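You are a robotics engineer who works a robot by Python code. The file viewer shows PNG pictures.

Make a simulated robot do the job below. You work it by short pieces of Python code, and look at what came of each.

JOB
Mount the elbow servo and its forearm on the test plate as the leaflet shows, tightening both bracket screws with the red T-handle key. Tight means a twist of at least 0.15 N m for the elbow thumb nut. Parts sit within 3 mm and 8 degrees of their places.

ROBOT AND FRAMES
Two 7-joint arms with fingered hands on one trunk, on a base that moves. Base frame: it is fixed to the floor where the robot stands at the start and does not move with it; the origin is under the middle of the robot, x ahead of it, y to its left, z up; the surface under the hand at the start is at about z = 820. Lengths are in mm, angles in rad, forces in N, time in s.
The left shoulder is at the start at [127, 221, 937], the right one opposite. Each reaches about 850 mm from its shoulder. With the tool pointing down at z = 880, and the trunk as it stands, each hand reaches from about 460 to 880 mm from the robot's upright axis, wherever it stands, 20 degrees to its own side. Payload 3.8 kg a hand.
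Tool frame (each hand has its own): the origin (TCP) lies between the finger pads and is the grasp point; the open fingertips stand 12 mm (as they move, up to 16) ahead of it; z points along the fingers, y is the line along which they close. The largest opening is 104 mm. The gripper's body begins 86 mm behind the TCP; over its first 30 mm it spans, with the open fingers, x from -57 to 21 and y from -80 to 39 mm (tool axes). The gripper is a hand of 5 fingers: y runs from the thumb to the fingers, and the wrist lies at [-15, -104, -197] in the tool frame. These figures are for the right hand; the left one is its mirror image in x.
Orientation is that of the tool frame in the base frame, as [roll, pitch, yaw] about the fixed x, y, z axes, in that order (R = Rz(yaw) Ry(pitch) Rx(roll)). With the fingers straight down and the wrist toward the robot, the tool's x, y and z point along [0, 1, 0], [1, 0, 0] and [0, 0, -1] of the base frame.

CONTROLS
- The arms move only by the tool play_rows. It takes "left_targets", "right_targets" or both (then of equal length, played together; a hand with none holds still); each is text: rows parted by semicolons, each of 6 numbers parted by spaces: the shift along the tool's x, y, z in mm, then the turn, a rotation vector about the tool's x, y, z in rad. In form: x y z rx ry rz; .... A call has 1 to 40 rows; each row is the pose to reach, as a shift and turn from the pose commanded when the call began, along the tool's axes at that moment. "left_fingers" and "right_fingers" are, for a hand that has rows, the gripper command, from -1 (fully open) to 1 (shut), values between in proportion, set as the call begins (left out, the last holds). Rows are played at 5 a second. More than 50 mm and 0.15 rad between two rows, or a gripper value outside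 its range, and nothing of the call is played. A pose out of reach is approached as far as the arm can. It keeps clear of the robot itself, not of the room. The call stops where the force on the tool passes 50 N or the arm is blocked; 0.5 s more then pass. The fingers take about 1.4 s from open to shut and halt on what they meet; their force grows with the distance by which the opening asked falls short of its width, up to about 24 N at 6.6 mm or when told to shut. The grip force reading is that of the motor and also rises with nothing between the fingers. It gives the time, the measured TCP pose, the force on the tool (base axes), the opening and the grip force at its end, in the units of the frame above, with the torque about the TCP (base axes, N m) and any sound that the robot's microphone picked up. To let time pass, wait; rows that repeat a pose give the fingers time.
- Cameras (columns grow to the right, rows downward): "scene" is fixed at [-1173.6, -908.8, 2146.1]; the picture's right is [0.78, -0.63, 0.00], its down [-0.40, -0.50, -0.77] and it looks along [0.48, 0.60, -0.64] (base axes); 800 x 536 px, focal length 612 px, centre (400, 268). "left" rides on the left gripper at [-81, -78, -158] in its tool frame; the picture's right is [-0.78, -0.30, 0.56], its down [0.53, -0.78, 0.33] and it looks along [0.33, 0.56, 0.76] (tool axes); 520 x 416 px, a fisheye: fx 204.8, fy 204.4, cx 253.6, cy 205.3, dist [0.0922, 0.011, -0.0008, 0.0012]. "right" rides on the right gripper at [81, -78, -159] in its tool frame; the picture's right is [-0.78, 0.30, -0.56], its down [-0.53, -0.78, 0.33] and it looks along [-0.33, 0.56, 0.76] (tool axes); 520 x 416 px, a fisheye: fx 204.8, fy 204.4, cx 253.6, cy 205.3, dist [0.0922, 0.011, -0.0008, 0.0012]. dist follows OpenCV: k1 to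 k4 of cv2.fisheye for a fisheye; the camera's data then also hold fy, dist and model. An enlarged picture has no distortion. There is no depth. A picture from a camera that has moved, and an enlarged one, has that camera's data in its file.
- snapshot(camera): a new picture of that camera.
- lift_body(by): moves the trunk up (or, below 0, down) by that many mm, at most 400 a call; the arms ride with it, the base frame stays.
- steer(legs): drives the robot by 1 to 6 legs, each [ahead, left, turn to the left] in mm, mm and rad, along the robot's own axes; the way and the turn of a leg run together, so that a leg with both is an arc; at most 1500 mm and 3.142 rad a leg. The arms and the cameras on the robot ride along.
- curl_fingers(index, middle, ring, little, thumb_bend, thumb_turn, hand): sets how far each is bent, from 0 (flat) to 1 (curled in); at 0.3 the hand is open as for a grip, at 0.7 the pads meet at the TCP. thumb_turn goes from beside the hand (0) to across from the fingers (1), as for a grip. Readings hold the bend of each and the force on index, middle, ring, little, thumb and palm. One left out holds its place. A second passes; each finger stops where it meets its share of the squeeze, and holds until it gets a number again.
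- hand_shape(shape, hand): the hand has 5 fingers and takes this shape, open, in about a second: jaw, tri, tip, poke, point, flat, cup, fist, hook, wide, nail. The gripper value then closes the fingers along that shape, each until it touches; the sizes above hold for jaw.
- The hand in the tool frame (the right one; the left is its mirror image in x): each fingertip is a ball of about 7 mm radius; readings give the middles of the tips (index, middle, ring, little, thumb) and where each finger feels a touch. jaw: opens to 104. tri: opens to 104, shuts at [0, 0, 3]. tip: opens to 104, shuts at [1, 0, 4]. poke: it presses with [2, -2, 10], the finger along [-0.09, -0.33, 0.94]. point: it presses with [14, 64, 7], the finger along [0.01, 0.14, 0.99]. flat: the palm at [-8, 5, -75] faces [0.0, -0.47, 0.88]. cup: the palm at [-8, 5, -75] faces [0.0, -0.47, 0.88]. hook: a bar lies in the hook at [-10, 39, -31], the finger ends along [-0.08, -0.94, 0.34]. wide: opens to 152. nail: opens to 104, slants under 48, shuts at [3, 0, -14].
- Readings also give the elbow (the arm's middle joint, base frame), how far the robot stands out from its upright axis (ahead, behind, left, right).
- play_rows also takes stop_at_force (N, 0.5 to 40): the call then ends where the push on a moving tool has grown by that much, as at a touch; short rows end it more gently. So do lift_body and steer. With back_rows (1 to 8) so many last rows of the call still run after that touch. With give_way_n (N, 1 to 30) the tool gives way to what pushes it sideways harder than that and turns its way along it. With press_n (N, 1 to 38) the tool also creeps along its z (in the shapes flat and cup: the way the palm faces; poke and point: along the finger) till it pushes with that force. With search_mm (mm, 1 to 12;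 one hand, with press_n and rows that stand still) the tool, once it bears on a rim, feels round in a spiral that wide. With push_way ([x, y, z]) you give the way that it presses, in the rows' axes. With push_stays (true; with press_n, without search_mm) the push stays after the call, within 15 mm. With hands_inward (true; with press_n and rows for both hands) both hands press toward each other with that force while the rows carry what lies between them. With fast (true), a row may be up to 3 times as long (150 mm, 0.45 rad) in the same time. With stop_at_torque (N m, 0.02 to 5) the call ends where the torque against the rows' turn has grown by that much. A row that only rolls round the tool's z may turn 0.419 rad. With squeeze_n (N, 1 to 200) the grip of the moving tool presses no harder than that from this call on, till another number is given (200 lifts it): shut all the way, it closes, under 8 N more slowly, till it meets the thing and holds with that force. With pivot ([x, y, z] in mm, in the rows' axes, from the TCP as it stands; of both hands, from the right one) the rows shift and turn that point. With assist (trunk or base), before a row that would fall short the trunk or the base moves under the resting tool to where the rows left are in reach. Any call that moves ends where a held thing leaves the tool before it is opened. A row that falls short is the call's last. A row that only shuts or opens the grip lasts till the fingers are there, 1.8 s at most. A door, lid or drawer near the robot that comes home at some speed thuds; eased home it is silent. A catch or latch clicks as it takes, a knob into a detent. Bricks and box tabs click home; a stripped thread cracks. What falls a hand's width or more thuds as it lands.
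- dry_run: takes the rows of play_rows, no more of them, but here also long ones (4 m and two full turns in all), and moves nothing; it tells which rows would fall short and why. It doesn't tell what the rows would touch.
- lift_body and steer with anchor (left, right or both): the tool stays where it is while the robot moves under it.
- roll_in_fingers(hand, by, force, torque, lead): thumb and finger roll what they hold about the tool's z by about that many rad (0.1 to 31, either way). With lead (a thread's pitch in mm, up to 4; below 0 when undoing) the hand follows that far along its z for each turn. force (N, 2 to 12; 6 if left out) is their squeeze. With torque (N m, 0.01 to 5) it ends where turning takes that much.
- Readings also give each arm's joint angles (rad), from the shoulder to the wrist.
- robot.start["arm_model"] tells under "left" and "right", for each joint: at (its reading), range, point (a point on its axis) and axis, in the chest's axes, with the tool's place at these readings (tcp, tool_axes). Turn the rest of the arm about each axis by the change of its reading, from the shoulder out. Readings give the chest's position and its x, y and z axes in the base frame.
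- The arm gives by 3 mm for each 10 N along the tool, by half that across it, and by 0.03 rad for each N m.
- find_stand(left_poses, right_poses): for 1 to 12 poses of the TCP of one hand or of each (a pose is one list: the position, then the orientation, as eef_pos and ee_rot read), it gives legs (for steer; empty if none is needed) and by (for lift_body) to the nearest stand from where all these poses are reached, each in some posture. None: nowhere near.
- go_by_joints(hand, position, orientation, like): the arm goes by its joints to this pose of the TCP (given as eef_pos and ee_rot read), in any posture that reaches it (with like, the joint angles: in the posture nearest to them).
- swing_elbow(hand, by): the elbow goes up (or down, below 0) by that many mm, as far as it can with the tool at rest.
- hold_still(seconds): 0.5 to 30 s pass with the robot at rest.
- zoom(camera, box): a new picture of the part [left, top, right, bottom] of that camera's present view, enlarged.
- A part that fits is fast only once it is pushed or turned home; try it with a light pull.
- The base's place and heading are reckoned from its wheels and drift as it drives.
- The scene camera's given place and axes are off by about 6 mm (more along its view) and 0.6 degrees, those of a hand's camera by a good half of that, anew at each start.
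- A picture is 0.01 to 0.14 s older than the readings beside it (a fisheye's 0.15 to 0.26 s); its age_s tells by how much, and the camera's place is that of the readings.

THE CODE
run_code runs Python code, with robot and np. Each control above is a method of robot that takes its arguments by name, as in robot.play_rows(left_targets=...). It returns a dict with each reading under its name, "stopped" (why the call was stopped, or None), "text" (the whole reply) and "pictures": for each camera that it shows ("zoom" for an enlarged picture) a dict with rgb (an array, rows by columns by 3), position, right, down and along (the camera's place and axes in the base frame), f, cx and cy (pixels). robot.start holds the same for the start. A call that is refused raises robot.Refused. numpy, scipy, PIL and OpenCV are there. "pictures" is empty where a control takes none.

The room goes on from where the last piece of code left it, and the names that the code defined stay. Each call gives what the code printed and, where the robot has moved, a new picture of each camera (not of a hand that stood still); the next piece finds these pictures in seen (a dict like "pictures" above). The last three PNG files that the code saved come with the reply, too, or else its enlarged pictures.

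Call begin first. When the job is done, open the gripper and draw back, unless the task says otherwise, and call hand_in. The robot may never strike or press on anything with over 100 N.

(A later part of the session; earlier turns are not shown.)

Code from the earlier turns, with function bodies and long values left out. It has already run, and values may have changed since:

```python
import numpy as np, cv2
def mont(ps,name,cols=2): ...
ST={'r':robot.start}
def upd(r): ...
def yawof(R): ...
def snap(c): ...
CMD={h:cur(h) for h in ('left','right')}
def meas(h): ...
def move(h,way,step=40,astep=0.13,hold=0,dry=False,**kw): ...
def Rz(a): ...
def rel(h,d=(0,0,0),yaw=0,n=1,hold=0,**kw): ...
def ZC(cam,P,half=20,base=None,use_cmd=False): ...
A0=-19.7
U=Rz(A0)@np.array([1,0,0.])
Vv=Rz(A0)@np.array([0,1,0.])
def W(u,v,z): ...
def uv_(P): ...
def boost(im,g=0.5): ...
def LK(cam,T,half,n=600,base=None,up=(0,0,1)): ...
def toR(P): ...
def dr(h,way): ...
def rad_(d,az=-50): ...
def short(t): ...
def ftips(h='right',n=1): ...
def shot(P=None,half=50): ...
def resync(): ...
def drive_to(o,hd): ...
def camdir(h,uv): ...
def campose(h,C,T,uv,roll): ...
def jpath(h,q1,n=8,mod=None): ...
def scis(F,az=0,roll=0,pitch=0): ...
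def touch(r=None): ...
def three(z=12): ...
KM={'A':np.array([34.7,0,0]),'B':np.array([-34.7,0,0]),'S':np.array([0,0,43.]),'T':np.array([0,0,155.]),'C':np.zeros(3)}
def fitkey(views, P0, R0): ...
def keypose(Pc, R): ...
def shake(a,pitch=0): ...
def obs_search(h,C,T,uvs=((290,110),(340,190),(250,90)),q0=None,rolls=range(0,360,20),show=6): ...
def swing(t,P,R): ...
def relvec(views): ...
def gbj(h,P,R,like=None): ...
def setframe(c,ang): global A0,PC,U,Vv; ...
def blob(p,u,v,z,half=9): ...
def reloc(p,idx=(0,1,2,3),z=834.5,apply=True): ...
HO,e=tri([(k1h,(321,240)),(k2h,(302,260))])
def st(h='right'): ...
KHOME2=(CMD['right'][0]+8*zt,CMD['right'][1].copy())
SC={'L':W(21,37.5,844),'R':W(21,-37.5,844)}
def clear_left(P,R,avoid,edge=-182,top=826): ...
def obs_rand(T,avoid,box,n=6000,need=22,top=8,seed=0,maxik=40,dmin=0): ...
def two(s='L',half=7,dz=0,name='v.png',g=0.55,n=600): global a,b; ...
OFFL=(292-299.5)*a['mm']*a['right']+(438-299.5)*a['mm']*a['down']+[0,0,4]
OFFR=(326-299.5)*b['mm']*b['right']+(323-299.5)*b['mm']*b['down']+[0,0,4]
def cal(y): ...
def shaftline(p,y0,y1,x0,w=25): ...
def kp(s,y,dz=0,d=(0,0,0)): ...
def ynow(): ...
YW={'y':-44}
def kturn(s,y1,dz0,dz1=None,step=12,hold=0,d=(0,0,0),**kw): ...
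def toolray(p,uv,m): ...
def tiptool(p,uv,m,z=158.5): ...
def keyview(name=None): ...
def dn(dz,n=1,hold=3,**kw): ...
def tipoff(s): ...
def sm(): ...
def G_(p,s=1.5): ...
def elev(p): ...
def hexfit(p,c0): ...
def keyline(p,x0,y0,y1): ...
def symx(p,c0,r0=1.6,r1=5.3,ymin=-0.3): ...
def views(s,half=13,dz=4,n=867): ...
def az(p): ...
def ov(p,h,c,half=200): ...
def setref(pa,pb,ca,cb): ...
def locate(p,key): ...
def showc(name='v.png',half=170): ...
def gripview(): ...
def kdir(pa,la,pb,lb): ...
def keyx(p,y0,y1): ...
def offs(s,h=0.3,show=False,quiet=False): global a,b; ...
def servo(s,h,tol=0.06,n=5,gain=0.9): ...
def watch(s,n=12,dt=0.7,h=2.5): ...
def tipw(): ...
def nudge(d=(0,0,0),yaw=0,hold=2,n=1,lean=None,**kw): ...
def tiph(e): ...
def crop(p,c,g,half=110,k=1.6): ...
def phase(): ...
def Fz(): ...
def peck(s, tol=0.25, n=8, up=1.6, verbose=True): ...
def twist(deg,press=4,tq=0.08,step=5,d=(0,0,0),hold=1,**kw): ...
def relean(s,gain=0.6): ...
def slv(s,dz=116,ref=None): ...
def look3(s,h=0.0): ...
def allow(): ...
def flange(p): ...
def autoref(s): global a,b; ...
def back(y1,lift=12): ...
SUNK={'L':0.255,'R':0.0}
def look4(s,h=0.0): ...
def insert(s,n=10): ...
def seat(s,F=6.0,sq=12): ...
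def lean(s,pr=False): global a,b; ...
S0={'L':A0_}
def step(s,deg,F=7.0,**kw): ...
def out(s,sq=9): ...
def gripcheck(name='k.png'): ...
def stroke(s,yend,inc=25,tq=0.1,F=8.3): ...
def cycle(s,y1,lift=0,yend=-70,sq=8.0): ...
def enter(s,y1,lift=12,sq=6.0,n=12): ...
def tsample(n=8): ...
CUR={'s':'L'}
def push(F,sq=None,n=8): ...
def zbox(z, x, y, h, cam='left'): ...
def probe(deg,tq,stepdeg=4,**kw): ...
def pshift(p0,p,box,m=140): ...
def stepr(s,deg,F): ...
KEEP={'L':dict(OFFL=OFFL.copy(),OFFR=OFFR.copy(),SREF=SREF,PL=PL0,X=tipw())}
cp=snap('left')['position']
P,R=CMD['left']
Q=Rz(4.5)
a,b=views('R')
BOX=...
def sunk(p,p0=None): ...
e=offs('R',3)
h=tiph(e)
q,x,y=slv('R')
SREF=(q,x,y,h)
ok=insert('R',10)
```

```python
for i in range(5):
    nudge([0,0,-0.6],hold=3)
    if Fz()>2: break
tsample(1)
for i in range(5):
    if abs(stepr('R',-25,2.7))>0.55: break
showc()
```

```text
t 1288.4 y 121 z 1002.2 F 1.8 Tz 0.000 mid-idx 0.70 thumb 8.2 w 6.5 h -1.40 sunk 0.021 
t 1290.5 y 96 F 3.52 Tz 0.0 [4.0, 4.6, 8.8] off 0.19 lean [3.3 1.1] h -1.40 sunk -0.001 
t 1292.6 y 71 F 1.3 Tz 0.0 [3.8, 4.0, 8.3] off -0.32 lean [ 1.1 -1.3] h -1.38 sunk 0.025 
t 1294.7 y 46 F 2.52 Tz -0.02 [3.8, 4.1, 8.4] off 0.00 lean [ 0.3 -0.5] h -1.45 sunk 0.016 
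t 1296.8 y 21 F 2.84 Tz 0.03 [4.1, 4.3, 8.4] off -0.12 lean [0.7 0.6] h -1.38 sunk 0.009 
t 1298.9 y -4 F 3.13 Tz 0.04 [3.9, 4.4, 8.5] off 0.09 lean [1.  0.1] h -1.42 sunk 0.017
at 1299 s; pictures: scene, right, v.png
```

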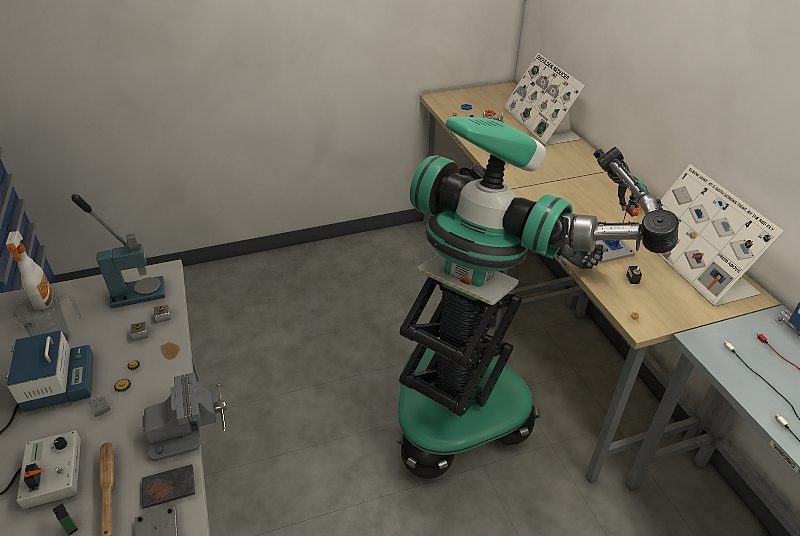

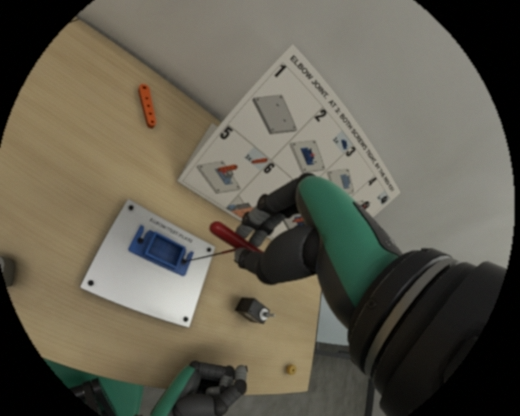

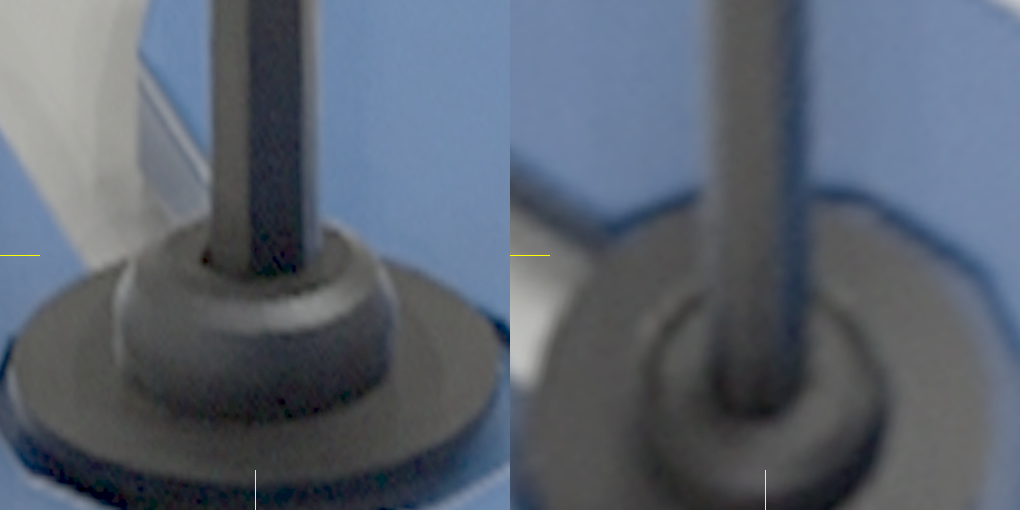

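```python
def stepq(s,deg,F,pr=False,tq=None):
    c=-0.5*ST['up']*[1,1,0]; c[2]=np.clip((Fz()-F)*0.3,-0.9,0.9); y0=YW['y']
    r=nudge(c,yaw=deg,n=max(2,int(np.ceil(abs(deg)/5))),hold=3,**({'stop_at_torque':tq} if tq else {})); ST['up']=ST['up']+c*[1,1,0]
    if r.get('stopped'): print('STOP',r['stopped']); upd(robot.hold_still(seconds=0.5))
    ea=relean(s); q=ST['r']; ff=q['right_finger forces']; hh=slv(s,ref=SREF); sk=sunk(a,S0[s]); SUNK[s]=sk
    if pr or r.get('heard') or abs(ea)>0.55: print('t',q['time_s'],'y %.0f'%YW['y'],'F',Fz(),'Tz',q['right_wrist_torque'][2],[ff[i] for i in (0,1,4)],'off %.2f'%ea,'lean',ST['up'][:2].round(1),'h %.2f'%hh,'sunk',sk,r.get('heard') or '')
    return abs(ea)<0.55 and hh+sk<-0.8 and not r.get('stopped')
def setF(F,sq=None):
    if sq: nudge([0,0,0],hold=3,squeeze_n=sq)
    for i in range(7):
        if abs(Fz()-F)<1.2: break
        nudge([0,0,np.sign(Fz()-F)*np.clip(abs(Fz()-F)*0.28,0.5,1.8)],hold=3)
def room(): return ST['r']["right joints allow a turn about the tool's z of"]
def rewind(s,y1,F=3.0):
    setF(F)
    while YW['y']<y1-1 and room()[1]<-0.3:
        if not stepq(s,min(30,y1-YW['y'],np.degrees(-room()[1])-10),F): return False
    print('rewound to',round(YW['y']),'F',Fz(),'sunk',SUNK[s],room()); return True
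def drive(s,y1,F=9.5,sq=12):
    nudge(hold=3,squeeze_n=sq); setF(F)
    while YW['y']>y1+1 and room()[0]>0.25:
        if not stepq(s,-min(30,YW['y']-y1,np.degrees(room()[0])-8),F,pr=True,tq=0.12): return False
    return True
ok=rewind('R',185) and drive('R',-80); print(ok,room()); showc()
```

```text
rewound to 185 F 3.24 sunk 0.011 [5.236, -0.698]
t 1316.0 y 155 F 8.74 Tz 0.04 [7.6, 7.8, 15.5] off -0.08 lean [-1.3  4.7] h -1.57 sunk 0.062 
t 1317.9 y 125 F 7.37 Tz 0.02 [8.2, 6.9, 14.7] off -0.24 lean [ 1.7 -0. ] h -1.49 sunk 0.121 
t 1319.8 y 95 F 9.28 Tz -0.04 [8.1, 7.0, 15.2] off 0.07 lean [ 5.8 -0.4] h -1.40 sunk 0.162 
t 1321.7 y 65 F 9.53 Tz -0.04 [8.6, 7.2, 15.5] off 0.03 lean [-0.6 -2.5] h -1.60 sunk 0.194 
t 1323.6 y 35 F 10.0 Tz 0.01 [8.1, 7.5, 15.6] off 0.34 lean [2.  3.5] h -1.71 sunk 0.228 
t 1325.5 y 5 F 8.88 Tz 0.02 [8.2, 7.2, 15.8] off 0.10 lean [ 0.5 -2.9] h -1.56 sunk 0.263 
t 1327.4 y -25 F 9.59 Tz 0.03 [8.3, 7.2, 15.9] off 0.38 lean [-0.7  0.3] h -1.73 sunk 0.286 
t 1329.3 y -55 F 9.14 Tz 0.01 [8.2, 7.5, 16.4] off 0.11 lean [-0.2 -4.8] h -1.76 sunk 0.338 
t 1331.0 y -80 F 9.23 Tz 0.03 [7.9, 8.0, 16.2] off 0.04 lean [-1.8 -2.7] h -1.87 sunk 0.359 
True [0.524, -5.236]
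at 1331 s; pictures: scene, right, v.png
```

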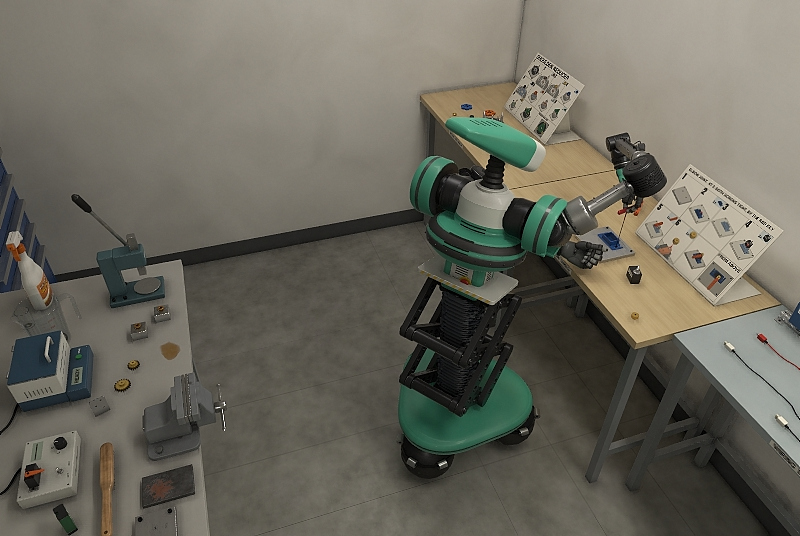

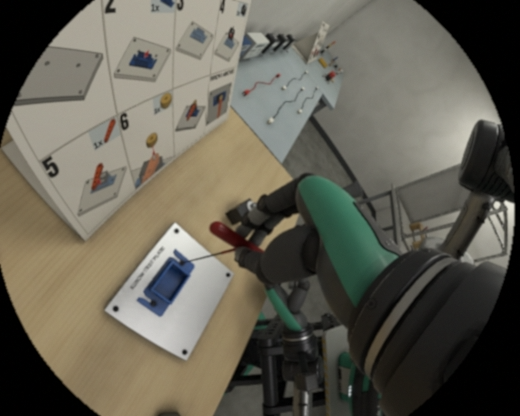

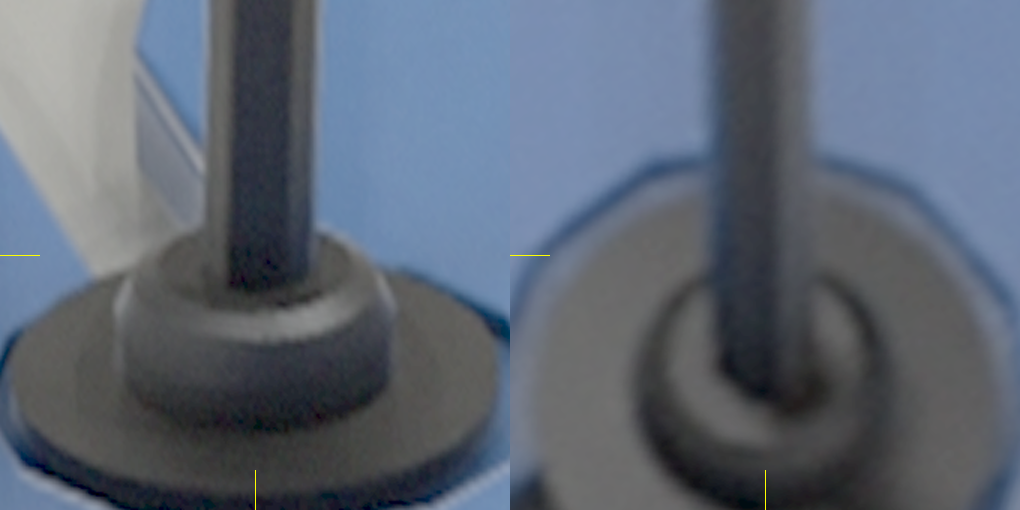

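```python
setF(6); nudge(hold=2,squeeze_n=8)
ok=rewind('R',185) and drive('R',-85); print(ok,room()); showc()
```

```text
rewound to 185 F 1.48 sunk 0.349 [5.236, -0.698]
t 1358.9 y 155 F 8.57 Tz 0.03 [7.7, 8.5, 16.2] off 0.35 lean [-3.5  3.8] h -1.96 sunk 0.427 
t 1360.8 y 125 F 8.42 Tz 0.05 [7.6, 8.4, 16.1] off 0.09 lean [-0.3  0.6] h -1.92 sunk 0.465 
t 1362.7 y 95 F 8.74 Tz 0.01 [7.7, 8.4, 16.2] off 0.31 lean [2.6 0.7] h -1.97 sunk 0.512 
t 1364.6 y 65 F 8.28 Tz 0.03 [7.6, 8.3, 16.0] off 0.01 lean [ 1.1 -1.1] h -1.93 sunk 0.546 
t 1366.5 y 35 F 9.84 Tz 0.05 [8.0, 8.6, 16.5] off 0.19 lean [1.8 1.4] h -2.01 sunk 0.6 
t 1368.4 y 5 F 10.19 Tz 0.01 [7.9, 7.5, 15.0] off -0.13 lean [ 1.5 -2.6] h -1.93 sunk 0.642 
t 1370.4 y -25 F 10.53 Tz 0.02 [7.9, 8.2, 16.3] off 0.05 lean [0.1 0.9] h -2.08 sunk 0.671 
t 1372.3 y -55 F 8.63 Tz 0.02 [7.5, 8.3, 16.0] off -0.20 lean [-0.7 -3.6] h -2.07 sunk 0.714 
t 1374.2 y -85 F 9.19 Tz 0.0 [7.7, 8.6, 16.1] off 0.07 lean [-0.2 -1.7] h -2.16 sunk 0.762 
True [0.524, -5.236]
at 1374 s; pictures: scene, right, v.png
```

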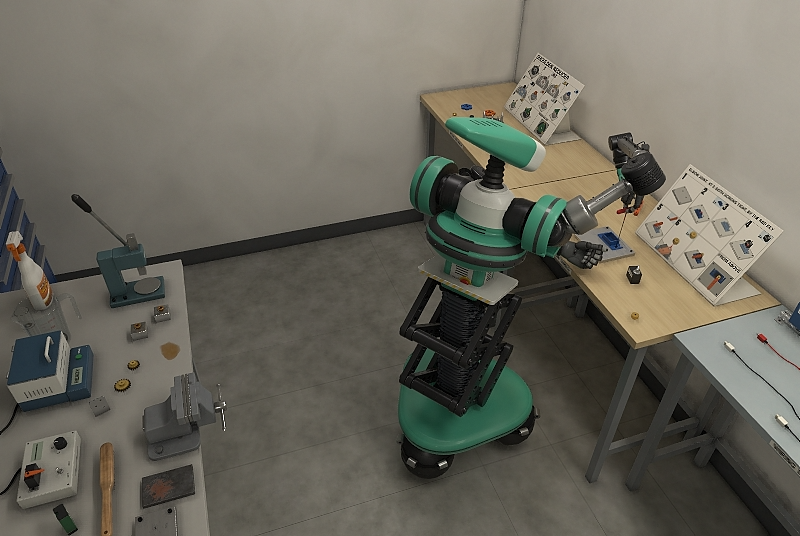

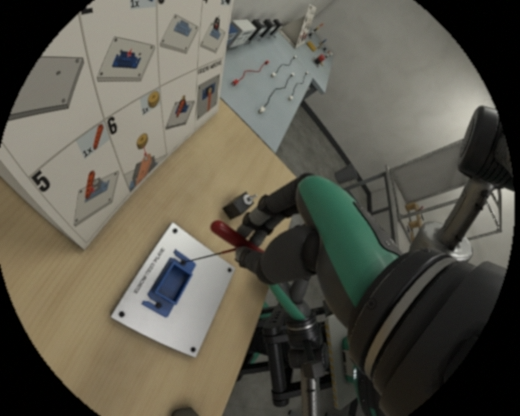

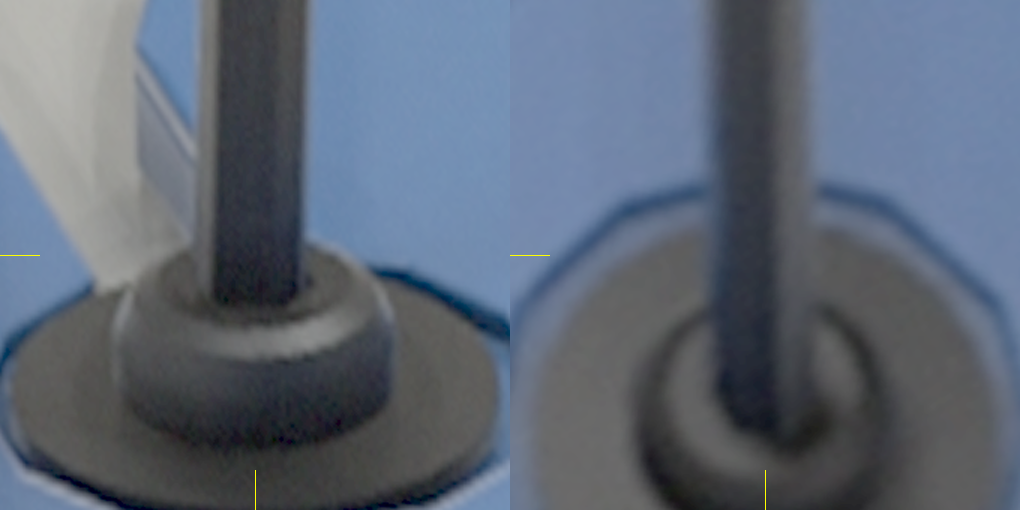

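```python
setF(6); nudge(hold=2,squeeze_n=8)
ok=rewind('R',185) and drive('R',-85); print(ok,room()); showc()
```

```text
rewound to 185 F 0.63 sunk 0.719 [5.236, -0.698]
t 1403.0 y 155 F 6.51 Tz 0.0 [7.4, 8.0, 15.3] off 0.25 lean [-3.6  3.5] h -2.25 sunk 0.77 
t 1404.9 y 125 F 10.1 Tz 0.03 [7.8, 7.6, 15.7] off 0.02 lean [1.8 0.6] h -2.27 sunk 0.743 
t 1406.8 y 95 F 8.01 Tz 0.05 [7.9, 7.6, 15.6] off 0.30 lean [ 4.5 -1.4] h -2.33 sunk 0.778 
t 1408.7 y 65 F 8.12 Tz 0.01 [7.9, 7.8, 15.7] off 0.11 lean [-1.3 -1. ] h -2.40 sunk 0.801 
t 1410.6 y 35 F 10.03 Tz 0.01 [8.1, 8.1, 16.2] off 0.38 lean [0.6 2.1] h -2.39 sunk 0.85 
t 1412.5 y 5 F 9.28 Tz 0.02 [8.2, 8.0, 16.5] off 0.16 lean [ 1.6 -1.5] h -2.38 sunk 0.893 
t 1414.4 y -25 F 9.67 Tz 0.04 [7.9, 8.0, 16.2] off 0.33 lean [0.  1.6] h -2.43 sunk 0.927 
t 1416.3 y -55 F 10.19 Tz 0.0 [7.3, 8.2, 16.1] off 0.05 lean [ 0.4 -3.7] h -2.55 sunk 0.97 
t 1418.2 y -85 F 9.33 Tz 0.02 [7.2, 8.2, 15.9] off 0.18 lean [ 0.8 -2.6] h -2.57 sunk 1.013 
True [0.524, -5.236]
at 1418 s; pictures: scene, v.png
```

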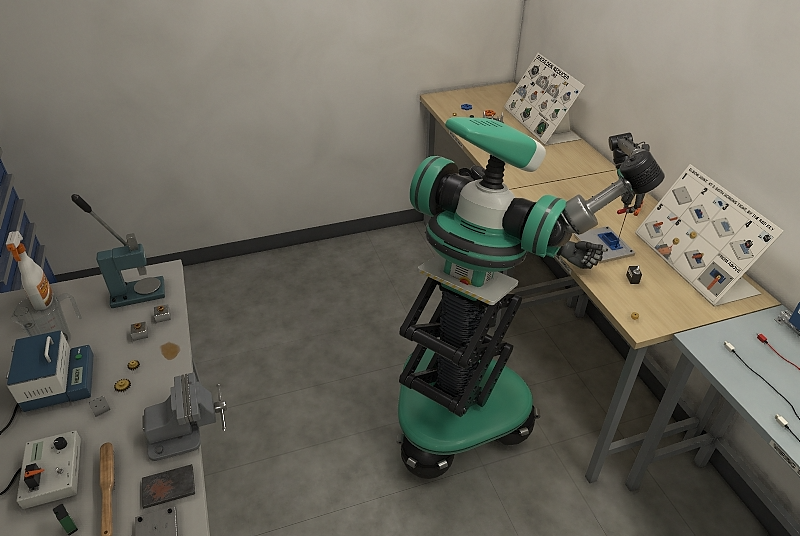

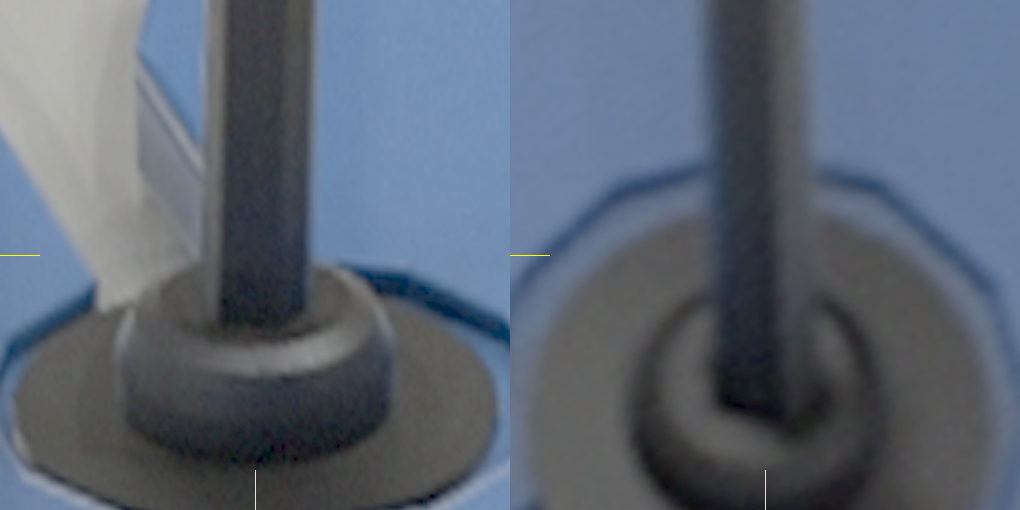

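```python
setF(6); nudge(hold=2,squeeze_n=8)
ok=rewind('R',150); nudge(hold=3,squeeze_n=12); setF(10)
for i in range(14):
    if not stepq('R',-14,10,pr=True,tq=0.035): break
print(room()); showc()
```

```text
rewound to 150 F 3.0 sunk 1.046 [4.538, -1.396]
t 1444.8 y 136 F 8.81 Tz -0.03 [8.0, 7.6, 15.1] off -0.17 lean [ 0.2 -0. ] h -2.56 sunk 1.059 
t 1446.5 y 122 F 10.2 Tz -0.02 [8.2, 8.0, 15.6] off -0.27 lean [ 0.6 -1.2] h -2.59 sunk 1.027 
t 1448.3 y 108 F 10.5 Tz 0.03 [7.9, 8.5, 16.2] off -0.14 lean [-0.   0.7] h -2.67 sunk 1.035 
t 1449.6 y 94 F 8.69 Tz 0.04 [8.1, 7.7, 15.6] off 0.36 lean [3.  0.5] h -2.68 sunk 1.029 
t 1451.3 y 80 F 9.06 Tz 0.03 [8.2, 7.7, 15.6] off 0.16 lean [-0.3 -0.1] h -2.57 sunk 1.046 
t 1452.6 y 66 F 9.61 Tz 0.04 [8.1, 7.9, 15.9] off 0.04 lean [ 1.5 -0.5] h -2.59 sunk 1.045 
t 1453.9 y 52 F 11.19 Tz 0.03 [8.5, 7.4, 16.0] off -0.12 lean [ 0.1 -1.2] h -2.67 sunk 1.036 
t 1455.2 y 38 F 8.34 Tz 0.04 [7.9, 7.8, 15.8] off 0.17 lean [1.5 1.5] h -2.58 sunk 1.038 
t 1456.5 y 24 F 8.91 Tz 0.04 [7.9, 8.3, 16.2] off 0.25 lean [ 0.6 -0.2] h -2.52 sunk 1.034 
t 1457.8 y 10 F 8.24 Tz 0.05 [7.5, 8.4, 16.0] off 0.17 lean [-0.2 -0.7] h -2.50 sunk 1.024 
t 1459.2 y -4 F 10.39 Tz 0.0 [8.2, 8.4, 16.8] off 0.03 lean [ 0.3 -0.5] h -2.57 sunk 1.043 
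STOP stopped in row 5 (right hand): the torque grew by the amount asked; the commanded pose is now the measured one
t 1461.8 y -18 F 2.52 Tz -0.01 [7.0, 6.8, 14.8] off 0.06 lean [ 0.3 -0.2] h -2.56 sunk 1.067 
Traceback (most recent call last):
  File "code170", line 5, in <module>
    print(room()); showc()
          ~~~~^^
  File "code167", line 13, in room
    def room(): return ST['r']["right joints allow a turn about the tool's z of"]
                       ~~~~~~~^^^^^^^^^^^^^^^^^^^^^^^^^^^^^^^^^^^^^^^^^^^^^^^^^^^
KeyError: "right joints allow a turn about the tool's z of"
at 1462 s; pictures: scene, right, 5030_zoom.png, 5032_zoom.png, 5034_zoom.png
```

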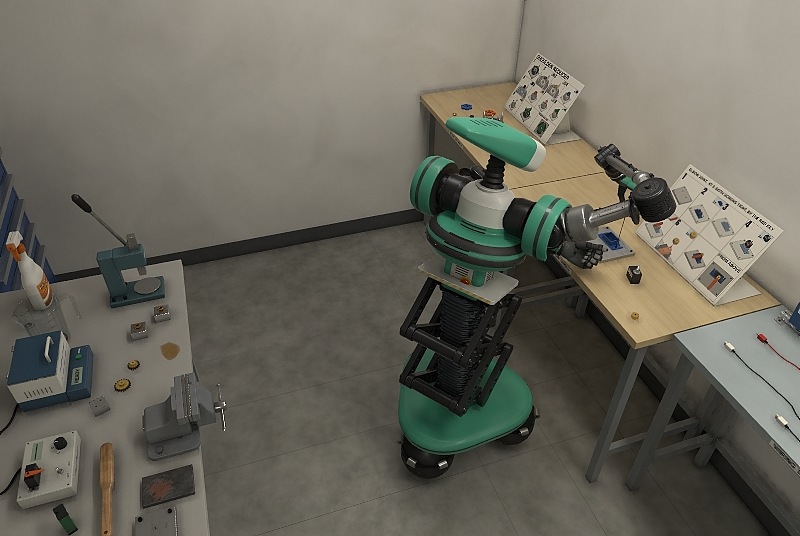

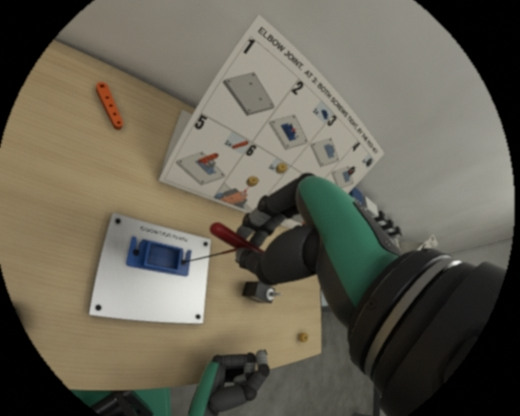

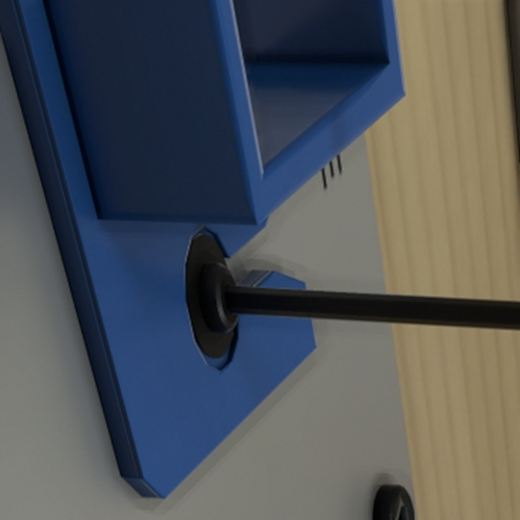

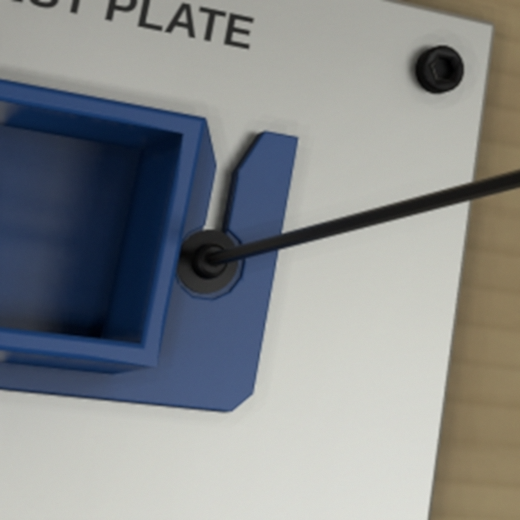

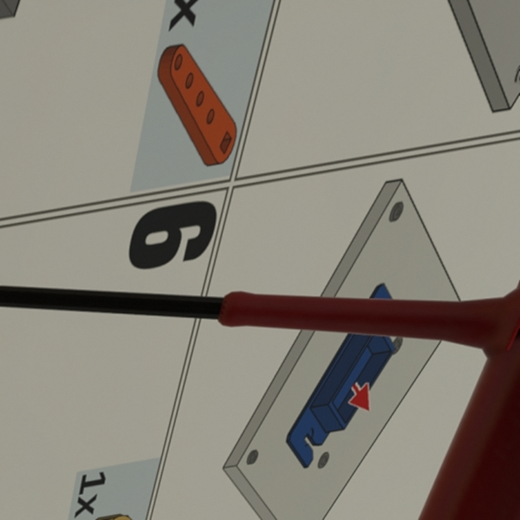

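```python
def room():
    k="right joints allow a turn about the tool's z of"
    if k in ST['r']: ST['room']=ST['r'][k]
    return ST.get('room',[1,-1])
nudge(hold=2,squeeze_n=9); print(room(),YW['y'],yawof(meas('right')[1])-A0); YW['y']=yawof(meas('right')[1])-A0
ok=rewind('R',125)
relean('R'); nudge(-0.8*ST['up']*[1,1,0],hold=2); ST['up']=np.array([0,0,155.])
setF(10,14); nudge([0,0,-1.5],hold=2,squeeze_n=24)
def firm(F):
    for i in range(14):
        if Fz()>F-1: break
        z0=meas('right')[0][2]; f0=Fz(); nudge([0,0,-np.clip((F-Fz())*0.6,1,3.5)],n=2,hold=2); q=ST['r']
        print('t',q['time_s'],'F',Fz(),'z',q['right_eef_pos'][2],[q['right_finger forces'][k] for k in (0,1,4)],'w',q['right_grip_width'],[q['right_fingertips'][k][2] for k in (0,1,4)])
        if Fz()<f0-1.5: print('slip'); return False
    return True
ok=firm(28)
if ok:
    for i in range(4): 
        r=probe(18,0.25)
        if r.get('stopped'): break
    tsample(4)
P,R=meas('right'); g=LK('left',P+R@[0,0,0],40,510); mont([g],'k.png',1)
```

```text
[1.571, -4.189] -18.0 -17.775053914681774
rewound to 125 F 0.93 sunk 1.09 [4.189, -0.698]
t 1477.9 F 17.1 z 1003.8 [15.0, 16.1, 31.1] w 2.9 [3.0, 3.4, 3.1]
t 1478.8 F 22.63 z 1002.4 [17.7, 13.5, 32.0] w 4.4 [3.0, 4.0, 2.7]
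t 1479.7 F 28.14 z 1002.5 [17.0, 14.8, 34.1] w 4.4 [3.0, 2.7, 2.7]
t 1481.2 asked -18 got -17.8 tq 0.25 F 28.2 Tz 0.09 [12.3, 19.0, 33.1]  None
t 1482.5 asked -18 got -17.7 tq 0.25 F 23.9 Tz 0.07 [12.1, 18.5, 32.7]  None
t 1484.1 asked -18 got -18.3 tq 0.25 F -0.2 Tz -0.02 [0.3, 3.7, 0.4]  None
t 1485.6 asked -18 got -17.8 tq 0.25 F 0.1 Tz -0.01 [0.8, 0.0, 0.5]  None
   t 1486.8 y 53 z 987.6 F -0.9 Tz 0.005 mid-idx -0.75 thumb 0.5 w 0.1 h 12.11 sunk 1.071
at 1487 s; pictures: scene, right, k.png
```

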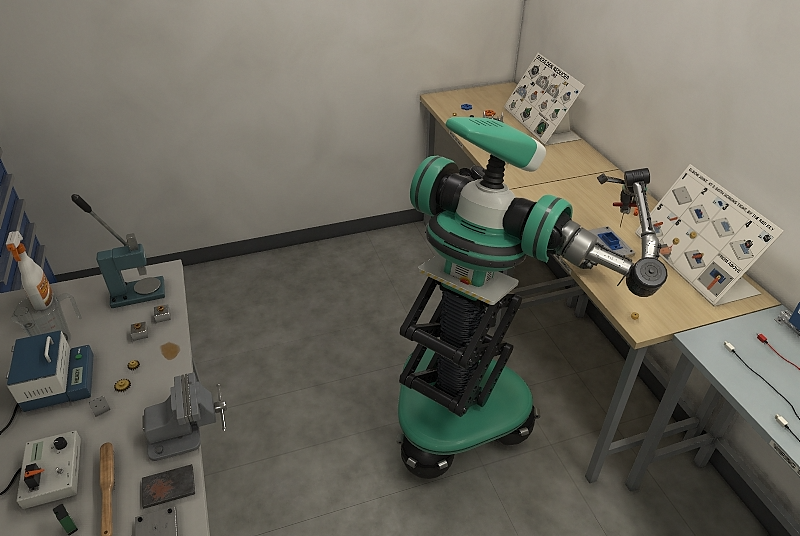

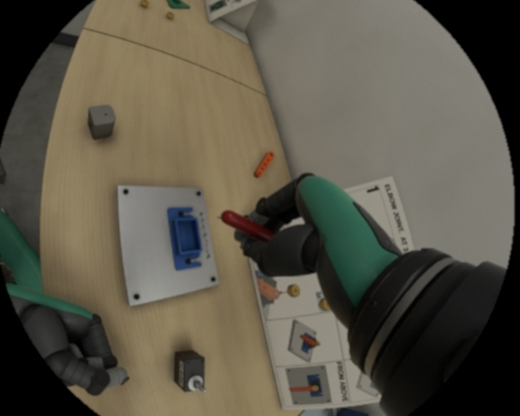

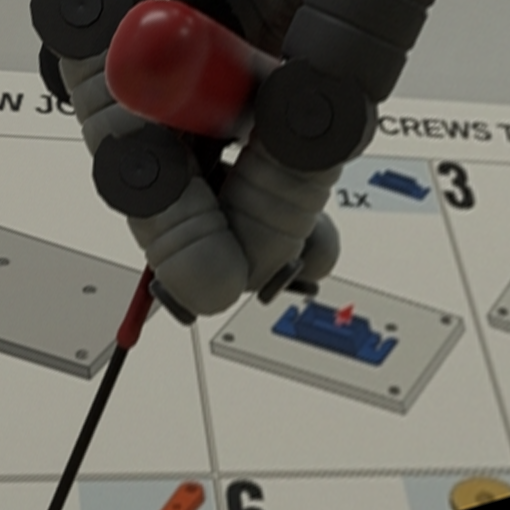

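```python
st(); print(ST['r']['right_bend'],meas('right'),CMD['right'])
P,R=meas('right')
g1=LK('left',P+[0,0,-45],125,800); g2=LK('right',P+R@[0,0,0],70,800)
mont([boost(g1['rgb'],0.7),boost(g2['rgb'],0.7)],'v.png')
s1=ZC('scene',P+[0,0,-40],45); mont([s1,snap('left')],'k.png')
```

```text
1486.8 [-0.4, 0.8, -0.6] [-0.01, -0.01, -0.02] w 0.1 [0.8, 0.0, 0.1, 0.1, 0.5, 0.0] [[9.3, 6.1, 3.8], [-8.2, -1.7, 0.3], [-24.7, -3.7, -65.8], [1.2, 1.8, -0.6]] ['right_touch: [[8.9, 9.8, -17.3], -, -, -, [1.5, -0.4, -21.0]]'] 
[0.69, 0.73, 1.0, 1.0, 0.74, 1.0] (array([493.6, -66.6, 987.7]), array([[-0.5 ,  0.86,  0.08],
       [ 0.86,  0.51, -0.07],
       [-0.1 ,  0.03, -0.99]])) (array([492.41, -67.59, 987.6 ]), array([[-0.5 ,  0.86,  0.08],
       [ 0.86,  0.51, -0.06],
       [-0.09,  0.03, -0.99]]))
at 1487 s; pictures: v.png, k.png
```

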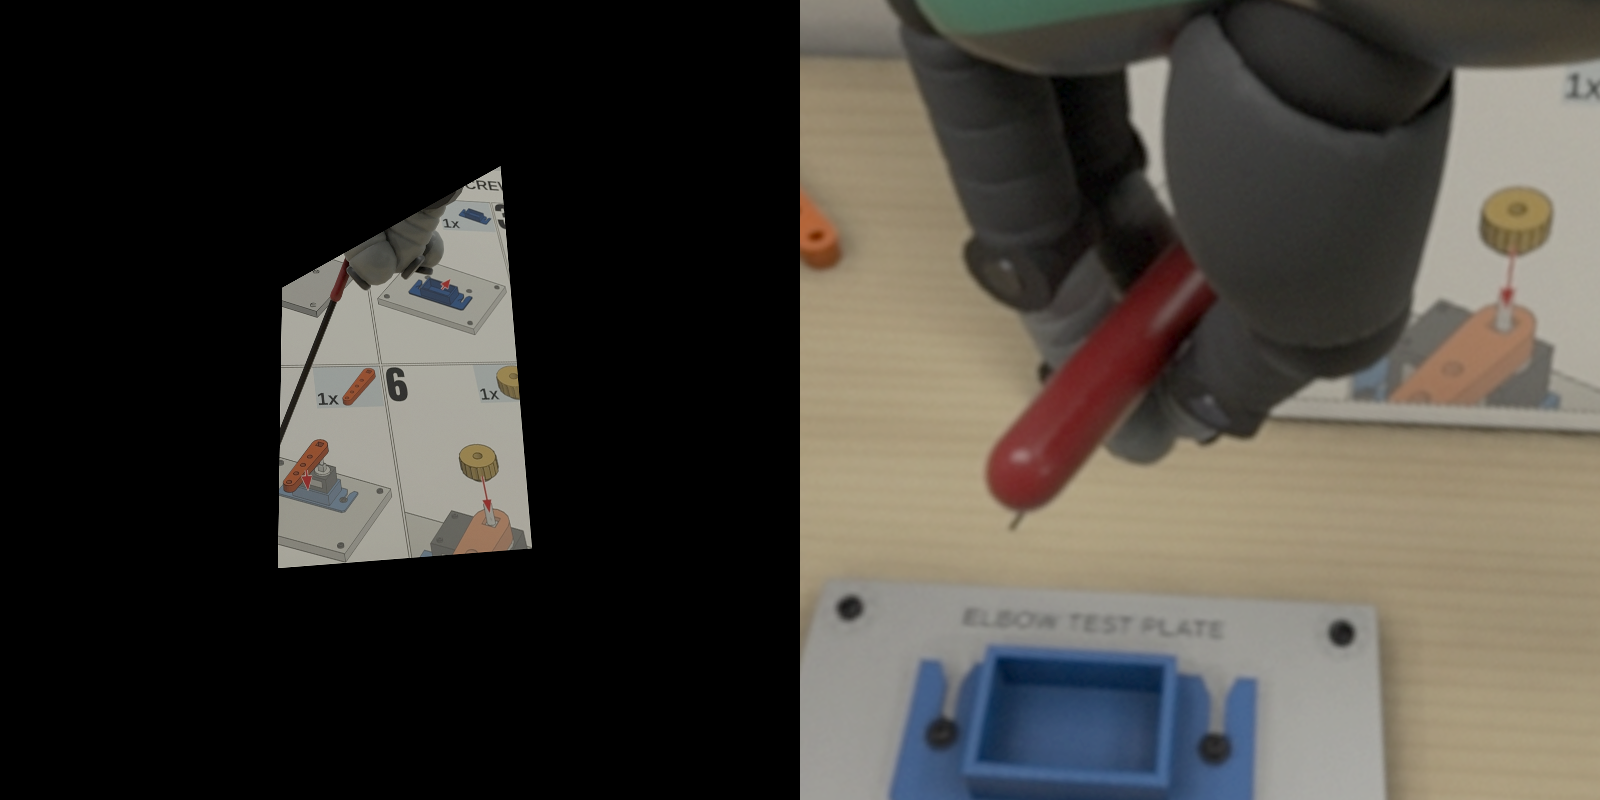

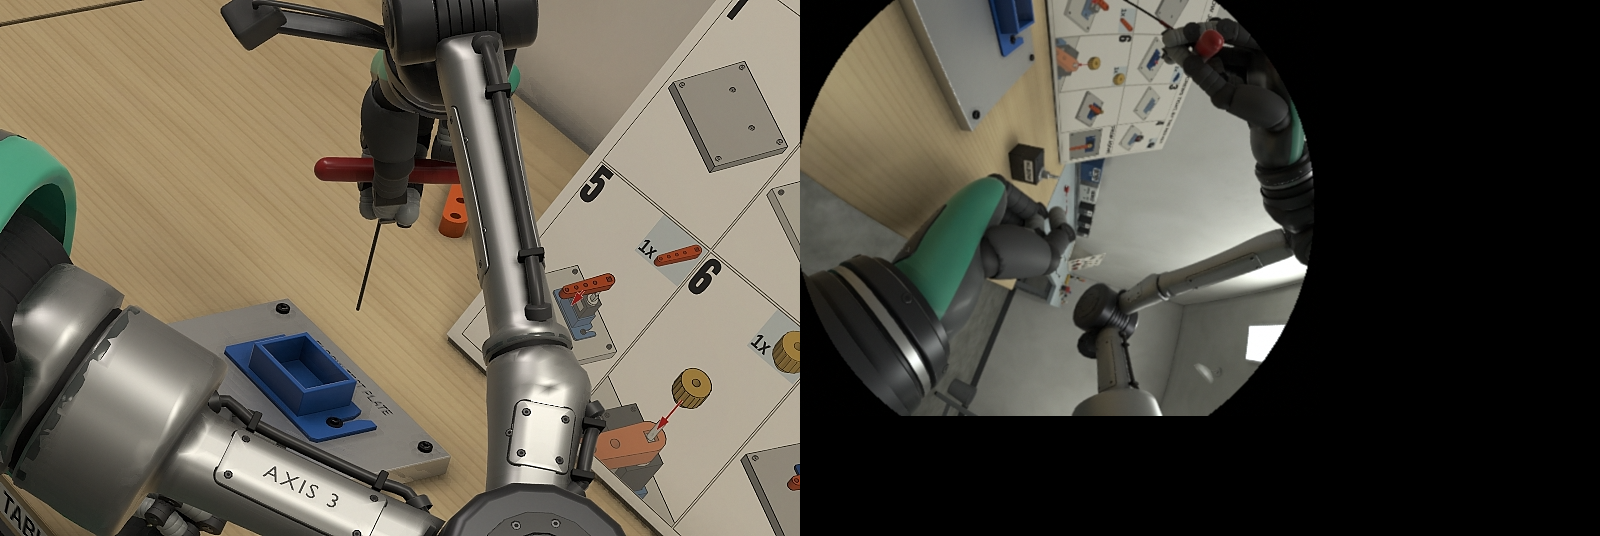

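```python
q=LK('left',SC['R']+OFFL+[0,0,-3],8,800); hl=hexfit(q,flange(q)); print('right phase',(az(q)+hl[1])%60,hl[2])
r=ST['r']; print(r['right_elbow'],uv_(np.array(r['right_elbow'])),r['right_joint angles'])
q2=LK('right',SC['L']+OFFR,9,800)
mont([boost(q['rgb'],0.5),boost(q2['rgb'],0.6)],'v.png')
print(KM, HO, KHOME2)
```

```text
right phase 9.063129925351603 1.0620758366408407
[192.8, -327.7, 1022.6] [-156.78 -388.45 1022.6 ] [0.208, 1.326, 0.454, 2.262, 1.36, -1.442, 0.264]
{'A': array([34.7,  0. ,  0. ]), 'B': array([-34.7,   0. ,   0. ]), 'S': array([ 0.,  0., 43.]), 'T': array([  0.,   0., 155.]), 'C': array([0., 0., 0.]), 'H': array([  0.,   0., 128.])} [467.38 181.62 863.05] (array([470.15, 180.66, 992.63]), array([[-0.87, -0.5 , -0.04],
       [-0.5 ,  0.87, -0.01],
       [ 0.04,  0.01, -1.  ]]))
at 1487 s; pictures: v.png
```

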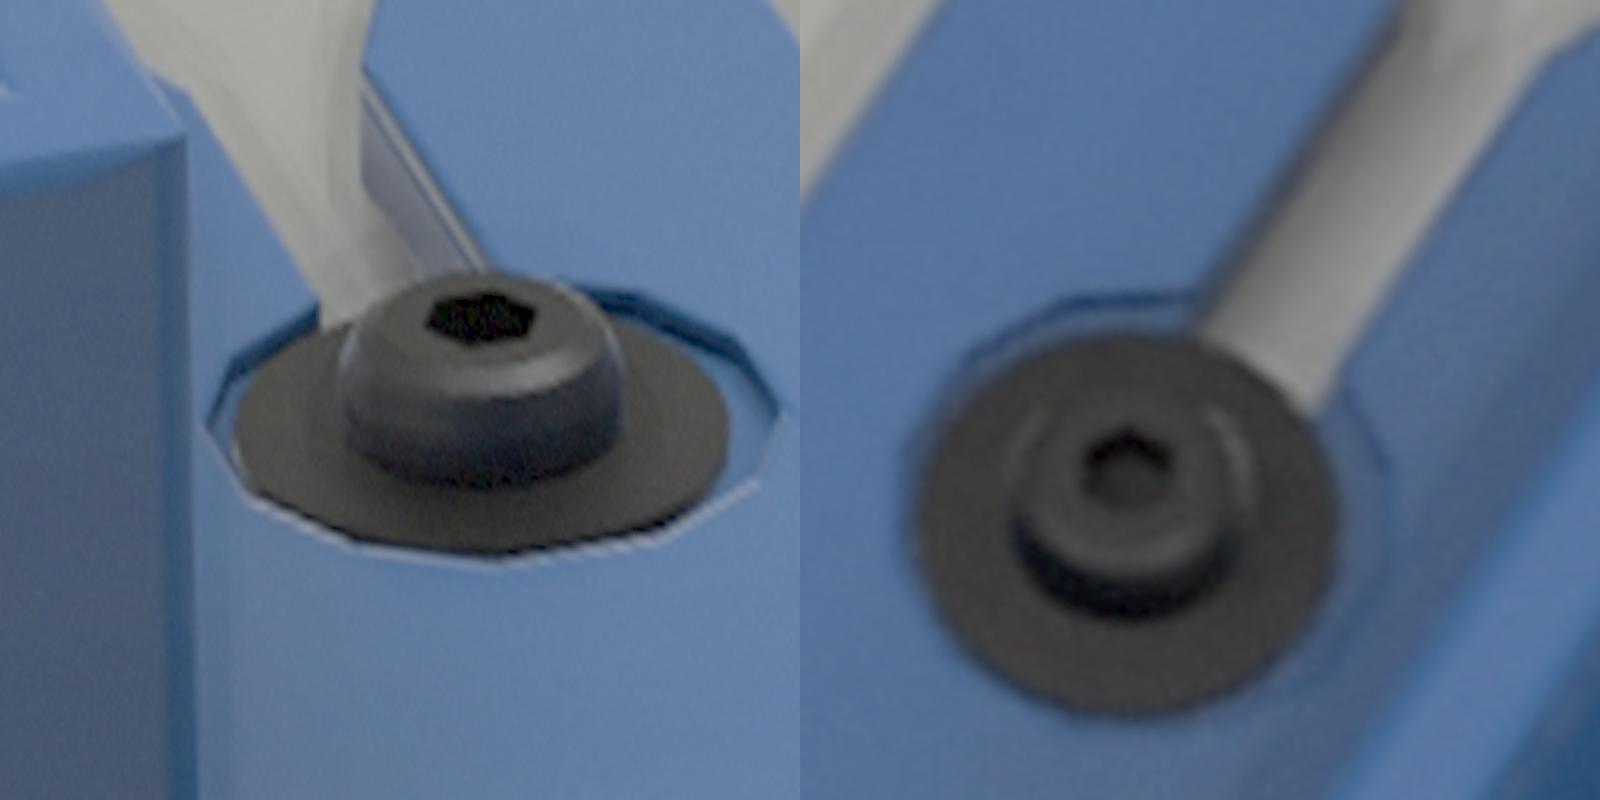

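```python
P0,R0=KEEP['L']['PL']
for du,dv,dz,yw in [(-117,150,13,0),(-100,170,13,0),(-80,200,13,10),(-60,260,13,10),(-117,220,13,0)]:
    cp=P0+R0@[-81,-78,-158]; Q=Rz(yw); tg=(cp+Q@(P0-cp)+du*U+dv*Vv+[0,0,dz],Q@R0); print(du,dv,uv_(tg[0]),end=' '); dr('left',[tg])
print(ST['r']['left_elbow'],uv_(np.array(ST['r']['left_elbow'])))
```

```text
-117 150 [-254.04   75.52  944.3 ] -100 170 [-237.04   95.52  944.3 ] -80 200 [-185.27  135.7   944.3 ] -60 260 [-165.27  195.7   944.3 ] -117 220 [-254.04  145.52  944.3 ] [265.8, 407.3, 968.0] [-368.64  319.14  968.  ]
at 1487 s; pictures: scene
```

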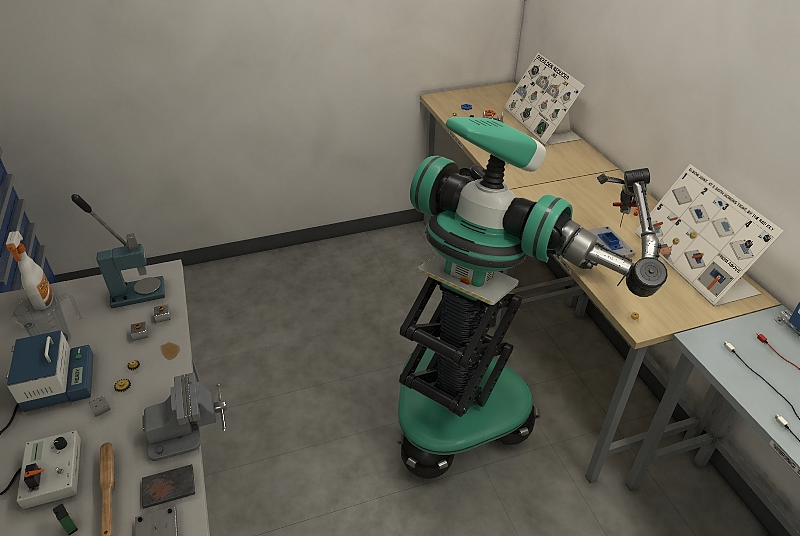

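```python
for du,dv,dz,yw in [(-117,150,13,0),(-100,170,13,0),(-80,200,13,10),(-60,260,13,10),(-117,220,13,0)]:
    cp=P0+R0@[-81,-78,-158]; Q=Rz(yw); tg=(cp+Q@(P0-cp)+du*U+dv*Vv+[0,0,dz],Q@R0); print(du,dv,str(dr('left',[tg]))[:200])
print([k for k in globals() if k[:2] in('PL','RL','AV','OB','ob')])
AV=[((-96,187),45,820,1000),((-96,187),150,980,1400),((20,0),110,820,870)]
out=obs_rand(W(-96,187,870),AV,[(-300,100),(250,460),(900,1000)],n=8000)
```

```text
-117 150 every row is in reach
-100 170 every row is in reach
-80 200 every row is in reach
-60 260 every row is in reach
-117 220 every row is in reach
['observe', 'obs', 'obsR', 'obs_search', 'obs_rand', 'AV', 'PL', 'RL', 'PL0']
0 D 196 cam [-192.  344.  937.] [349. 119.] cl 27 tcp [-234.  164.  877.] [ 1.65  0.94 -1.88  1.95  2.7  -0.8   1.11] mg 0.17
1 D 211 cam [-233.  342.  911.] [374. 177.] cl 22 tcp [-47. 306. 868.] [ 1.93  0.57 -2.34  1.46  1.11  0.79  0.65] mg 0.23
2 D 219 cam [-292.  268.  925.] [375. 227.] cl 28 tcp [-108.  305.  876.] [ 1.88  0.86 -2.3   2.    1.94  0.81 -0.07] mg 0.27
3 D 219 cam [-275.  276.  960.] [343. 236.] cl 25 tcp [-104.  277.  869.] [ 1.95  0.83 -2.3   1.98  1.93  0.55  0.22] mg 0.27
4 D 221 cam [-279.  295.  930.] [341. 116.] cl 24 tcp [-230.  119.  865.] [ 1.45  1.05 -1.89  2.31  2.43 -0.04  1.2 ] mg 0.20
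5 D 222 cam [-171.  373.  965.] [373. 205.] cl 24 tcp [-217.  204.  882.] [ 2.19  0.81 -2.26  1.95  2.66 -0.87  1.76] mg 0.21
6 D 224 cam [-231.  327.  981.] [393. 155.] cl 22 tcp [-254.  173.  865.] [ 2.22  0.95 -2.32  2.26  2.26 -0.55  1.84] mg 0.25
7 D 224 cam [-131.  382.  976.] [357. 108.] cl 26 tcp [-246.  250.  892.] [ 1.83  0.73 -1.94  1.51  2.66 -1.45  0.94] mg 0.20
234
at 1487 s; pictures: scene
```

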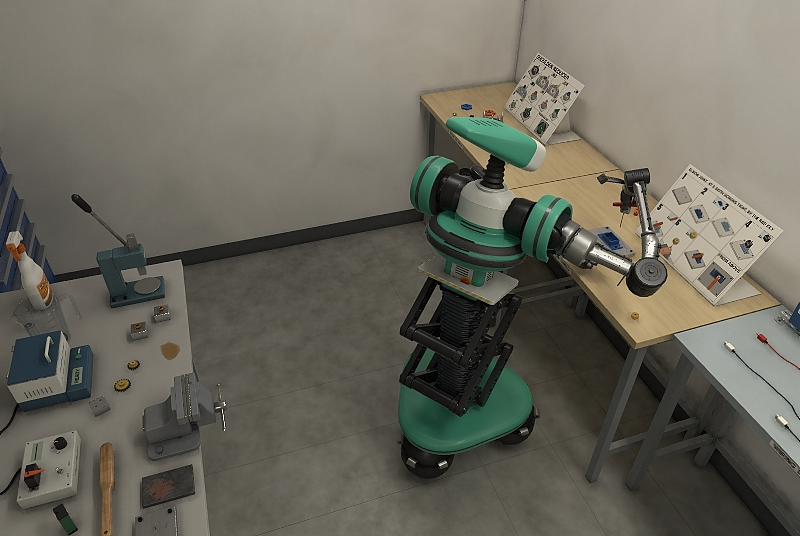

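```python
resync()
rel('right',[0,0,45],n=4,hold=1)
cp=P0+R0@[-81,-78,-158]; Q=Rz(5); PLB=(cp+Q@(P0-cp)-105*U+165*Vv+[0,0,13],Q@R0)
way=[(P0-40*U+[0,0,8],R0),PLB]; print(dr('left',way))
move('left',way,step=25,hold=2)
st()
P,R=meas('right'); mont([snap('left'),LK('right',P+R@[0,0,-10],60,520)],'k.png')
```

```text
t1488.0 right [ 491.7  -68.1 1033.8] yaw 30.7 z [0.079, -0.07, -0.994] F [-0.3, -0.1, 0.1] T [-0.03, -0.02, -0.01] w 0.1 g 10.8 ff [0.7, 0.1, 0.0, 0.0, 0.5, 0.0]
   err [-1.9 -1.5  1.1] [-1.   1.7  0.8]
every row is in reach
t1490.9 left [311.5 146.8 944.4] yaw -27.4 z [-0.084, -0.895, 0.438] F [0.1, -0.7, -0.7] T [0.01, -0.01, 0.0] w 96.3 g 0.0 ff [0.0, 0.0, 0.0, 0.0, 0.1, 0.0]
   err [-1.07  1.13  0.1 ] [ 1.7 -2.6 -1.6]
1490.9 [0.1, 0.9, 1.1] [0.02, -0.04, 0.02] w 0.1 [0.7, 0.0, 0.0, 0.0, 0.4, 0.1] [[9.3, 6.1, 3.8], [-8.2, -1.7, 0.3], [-24.7, -3.7, -65.8], [1.2, 1.8, -0.6]] ['right_touch: [[8.9, 9.9, -16.2], -, -, -, [1.8, -1.7, -20.6]]']
at 1491 s; pictures: scene, right, left, k.png
```

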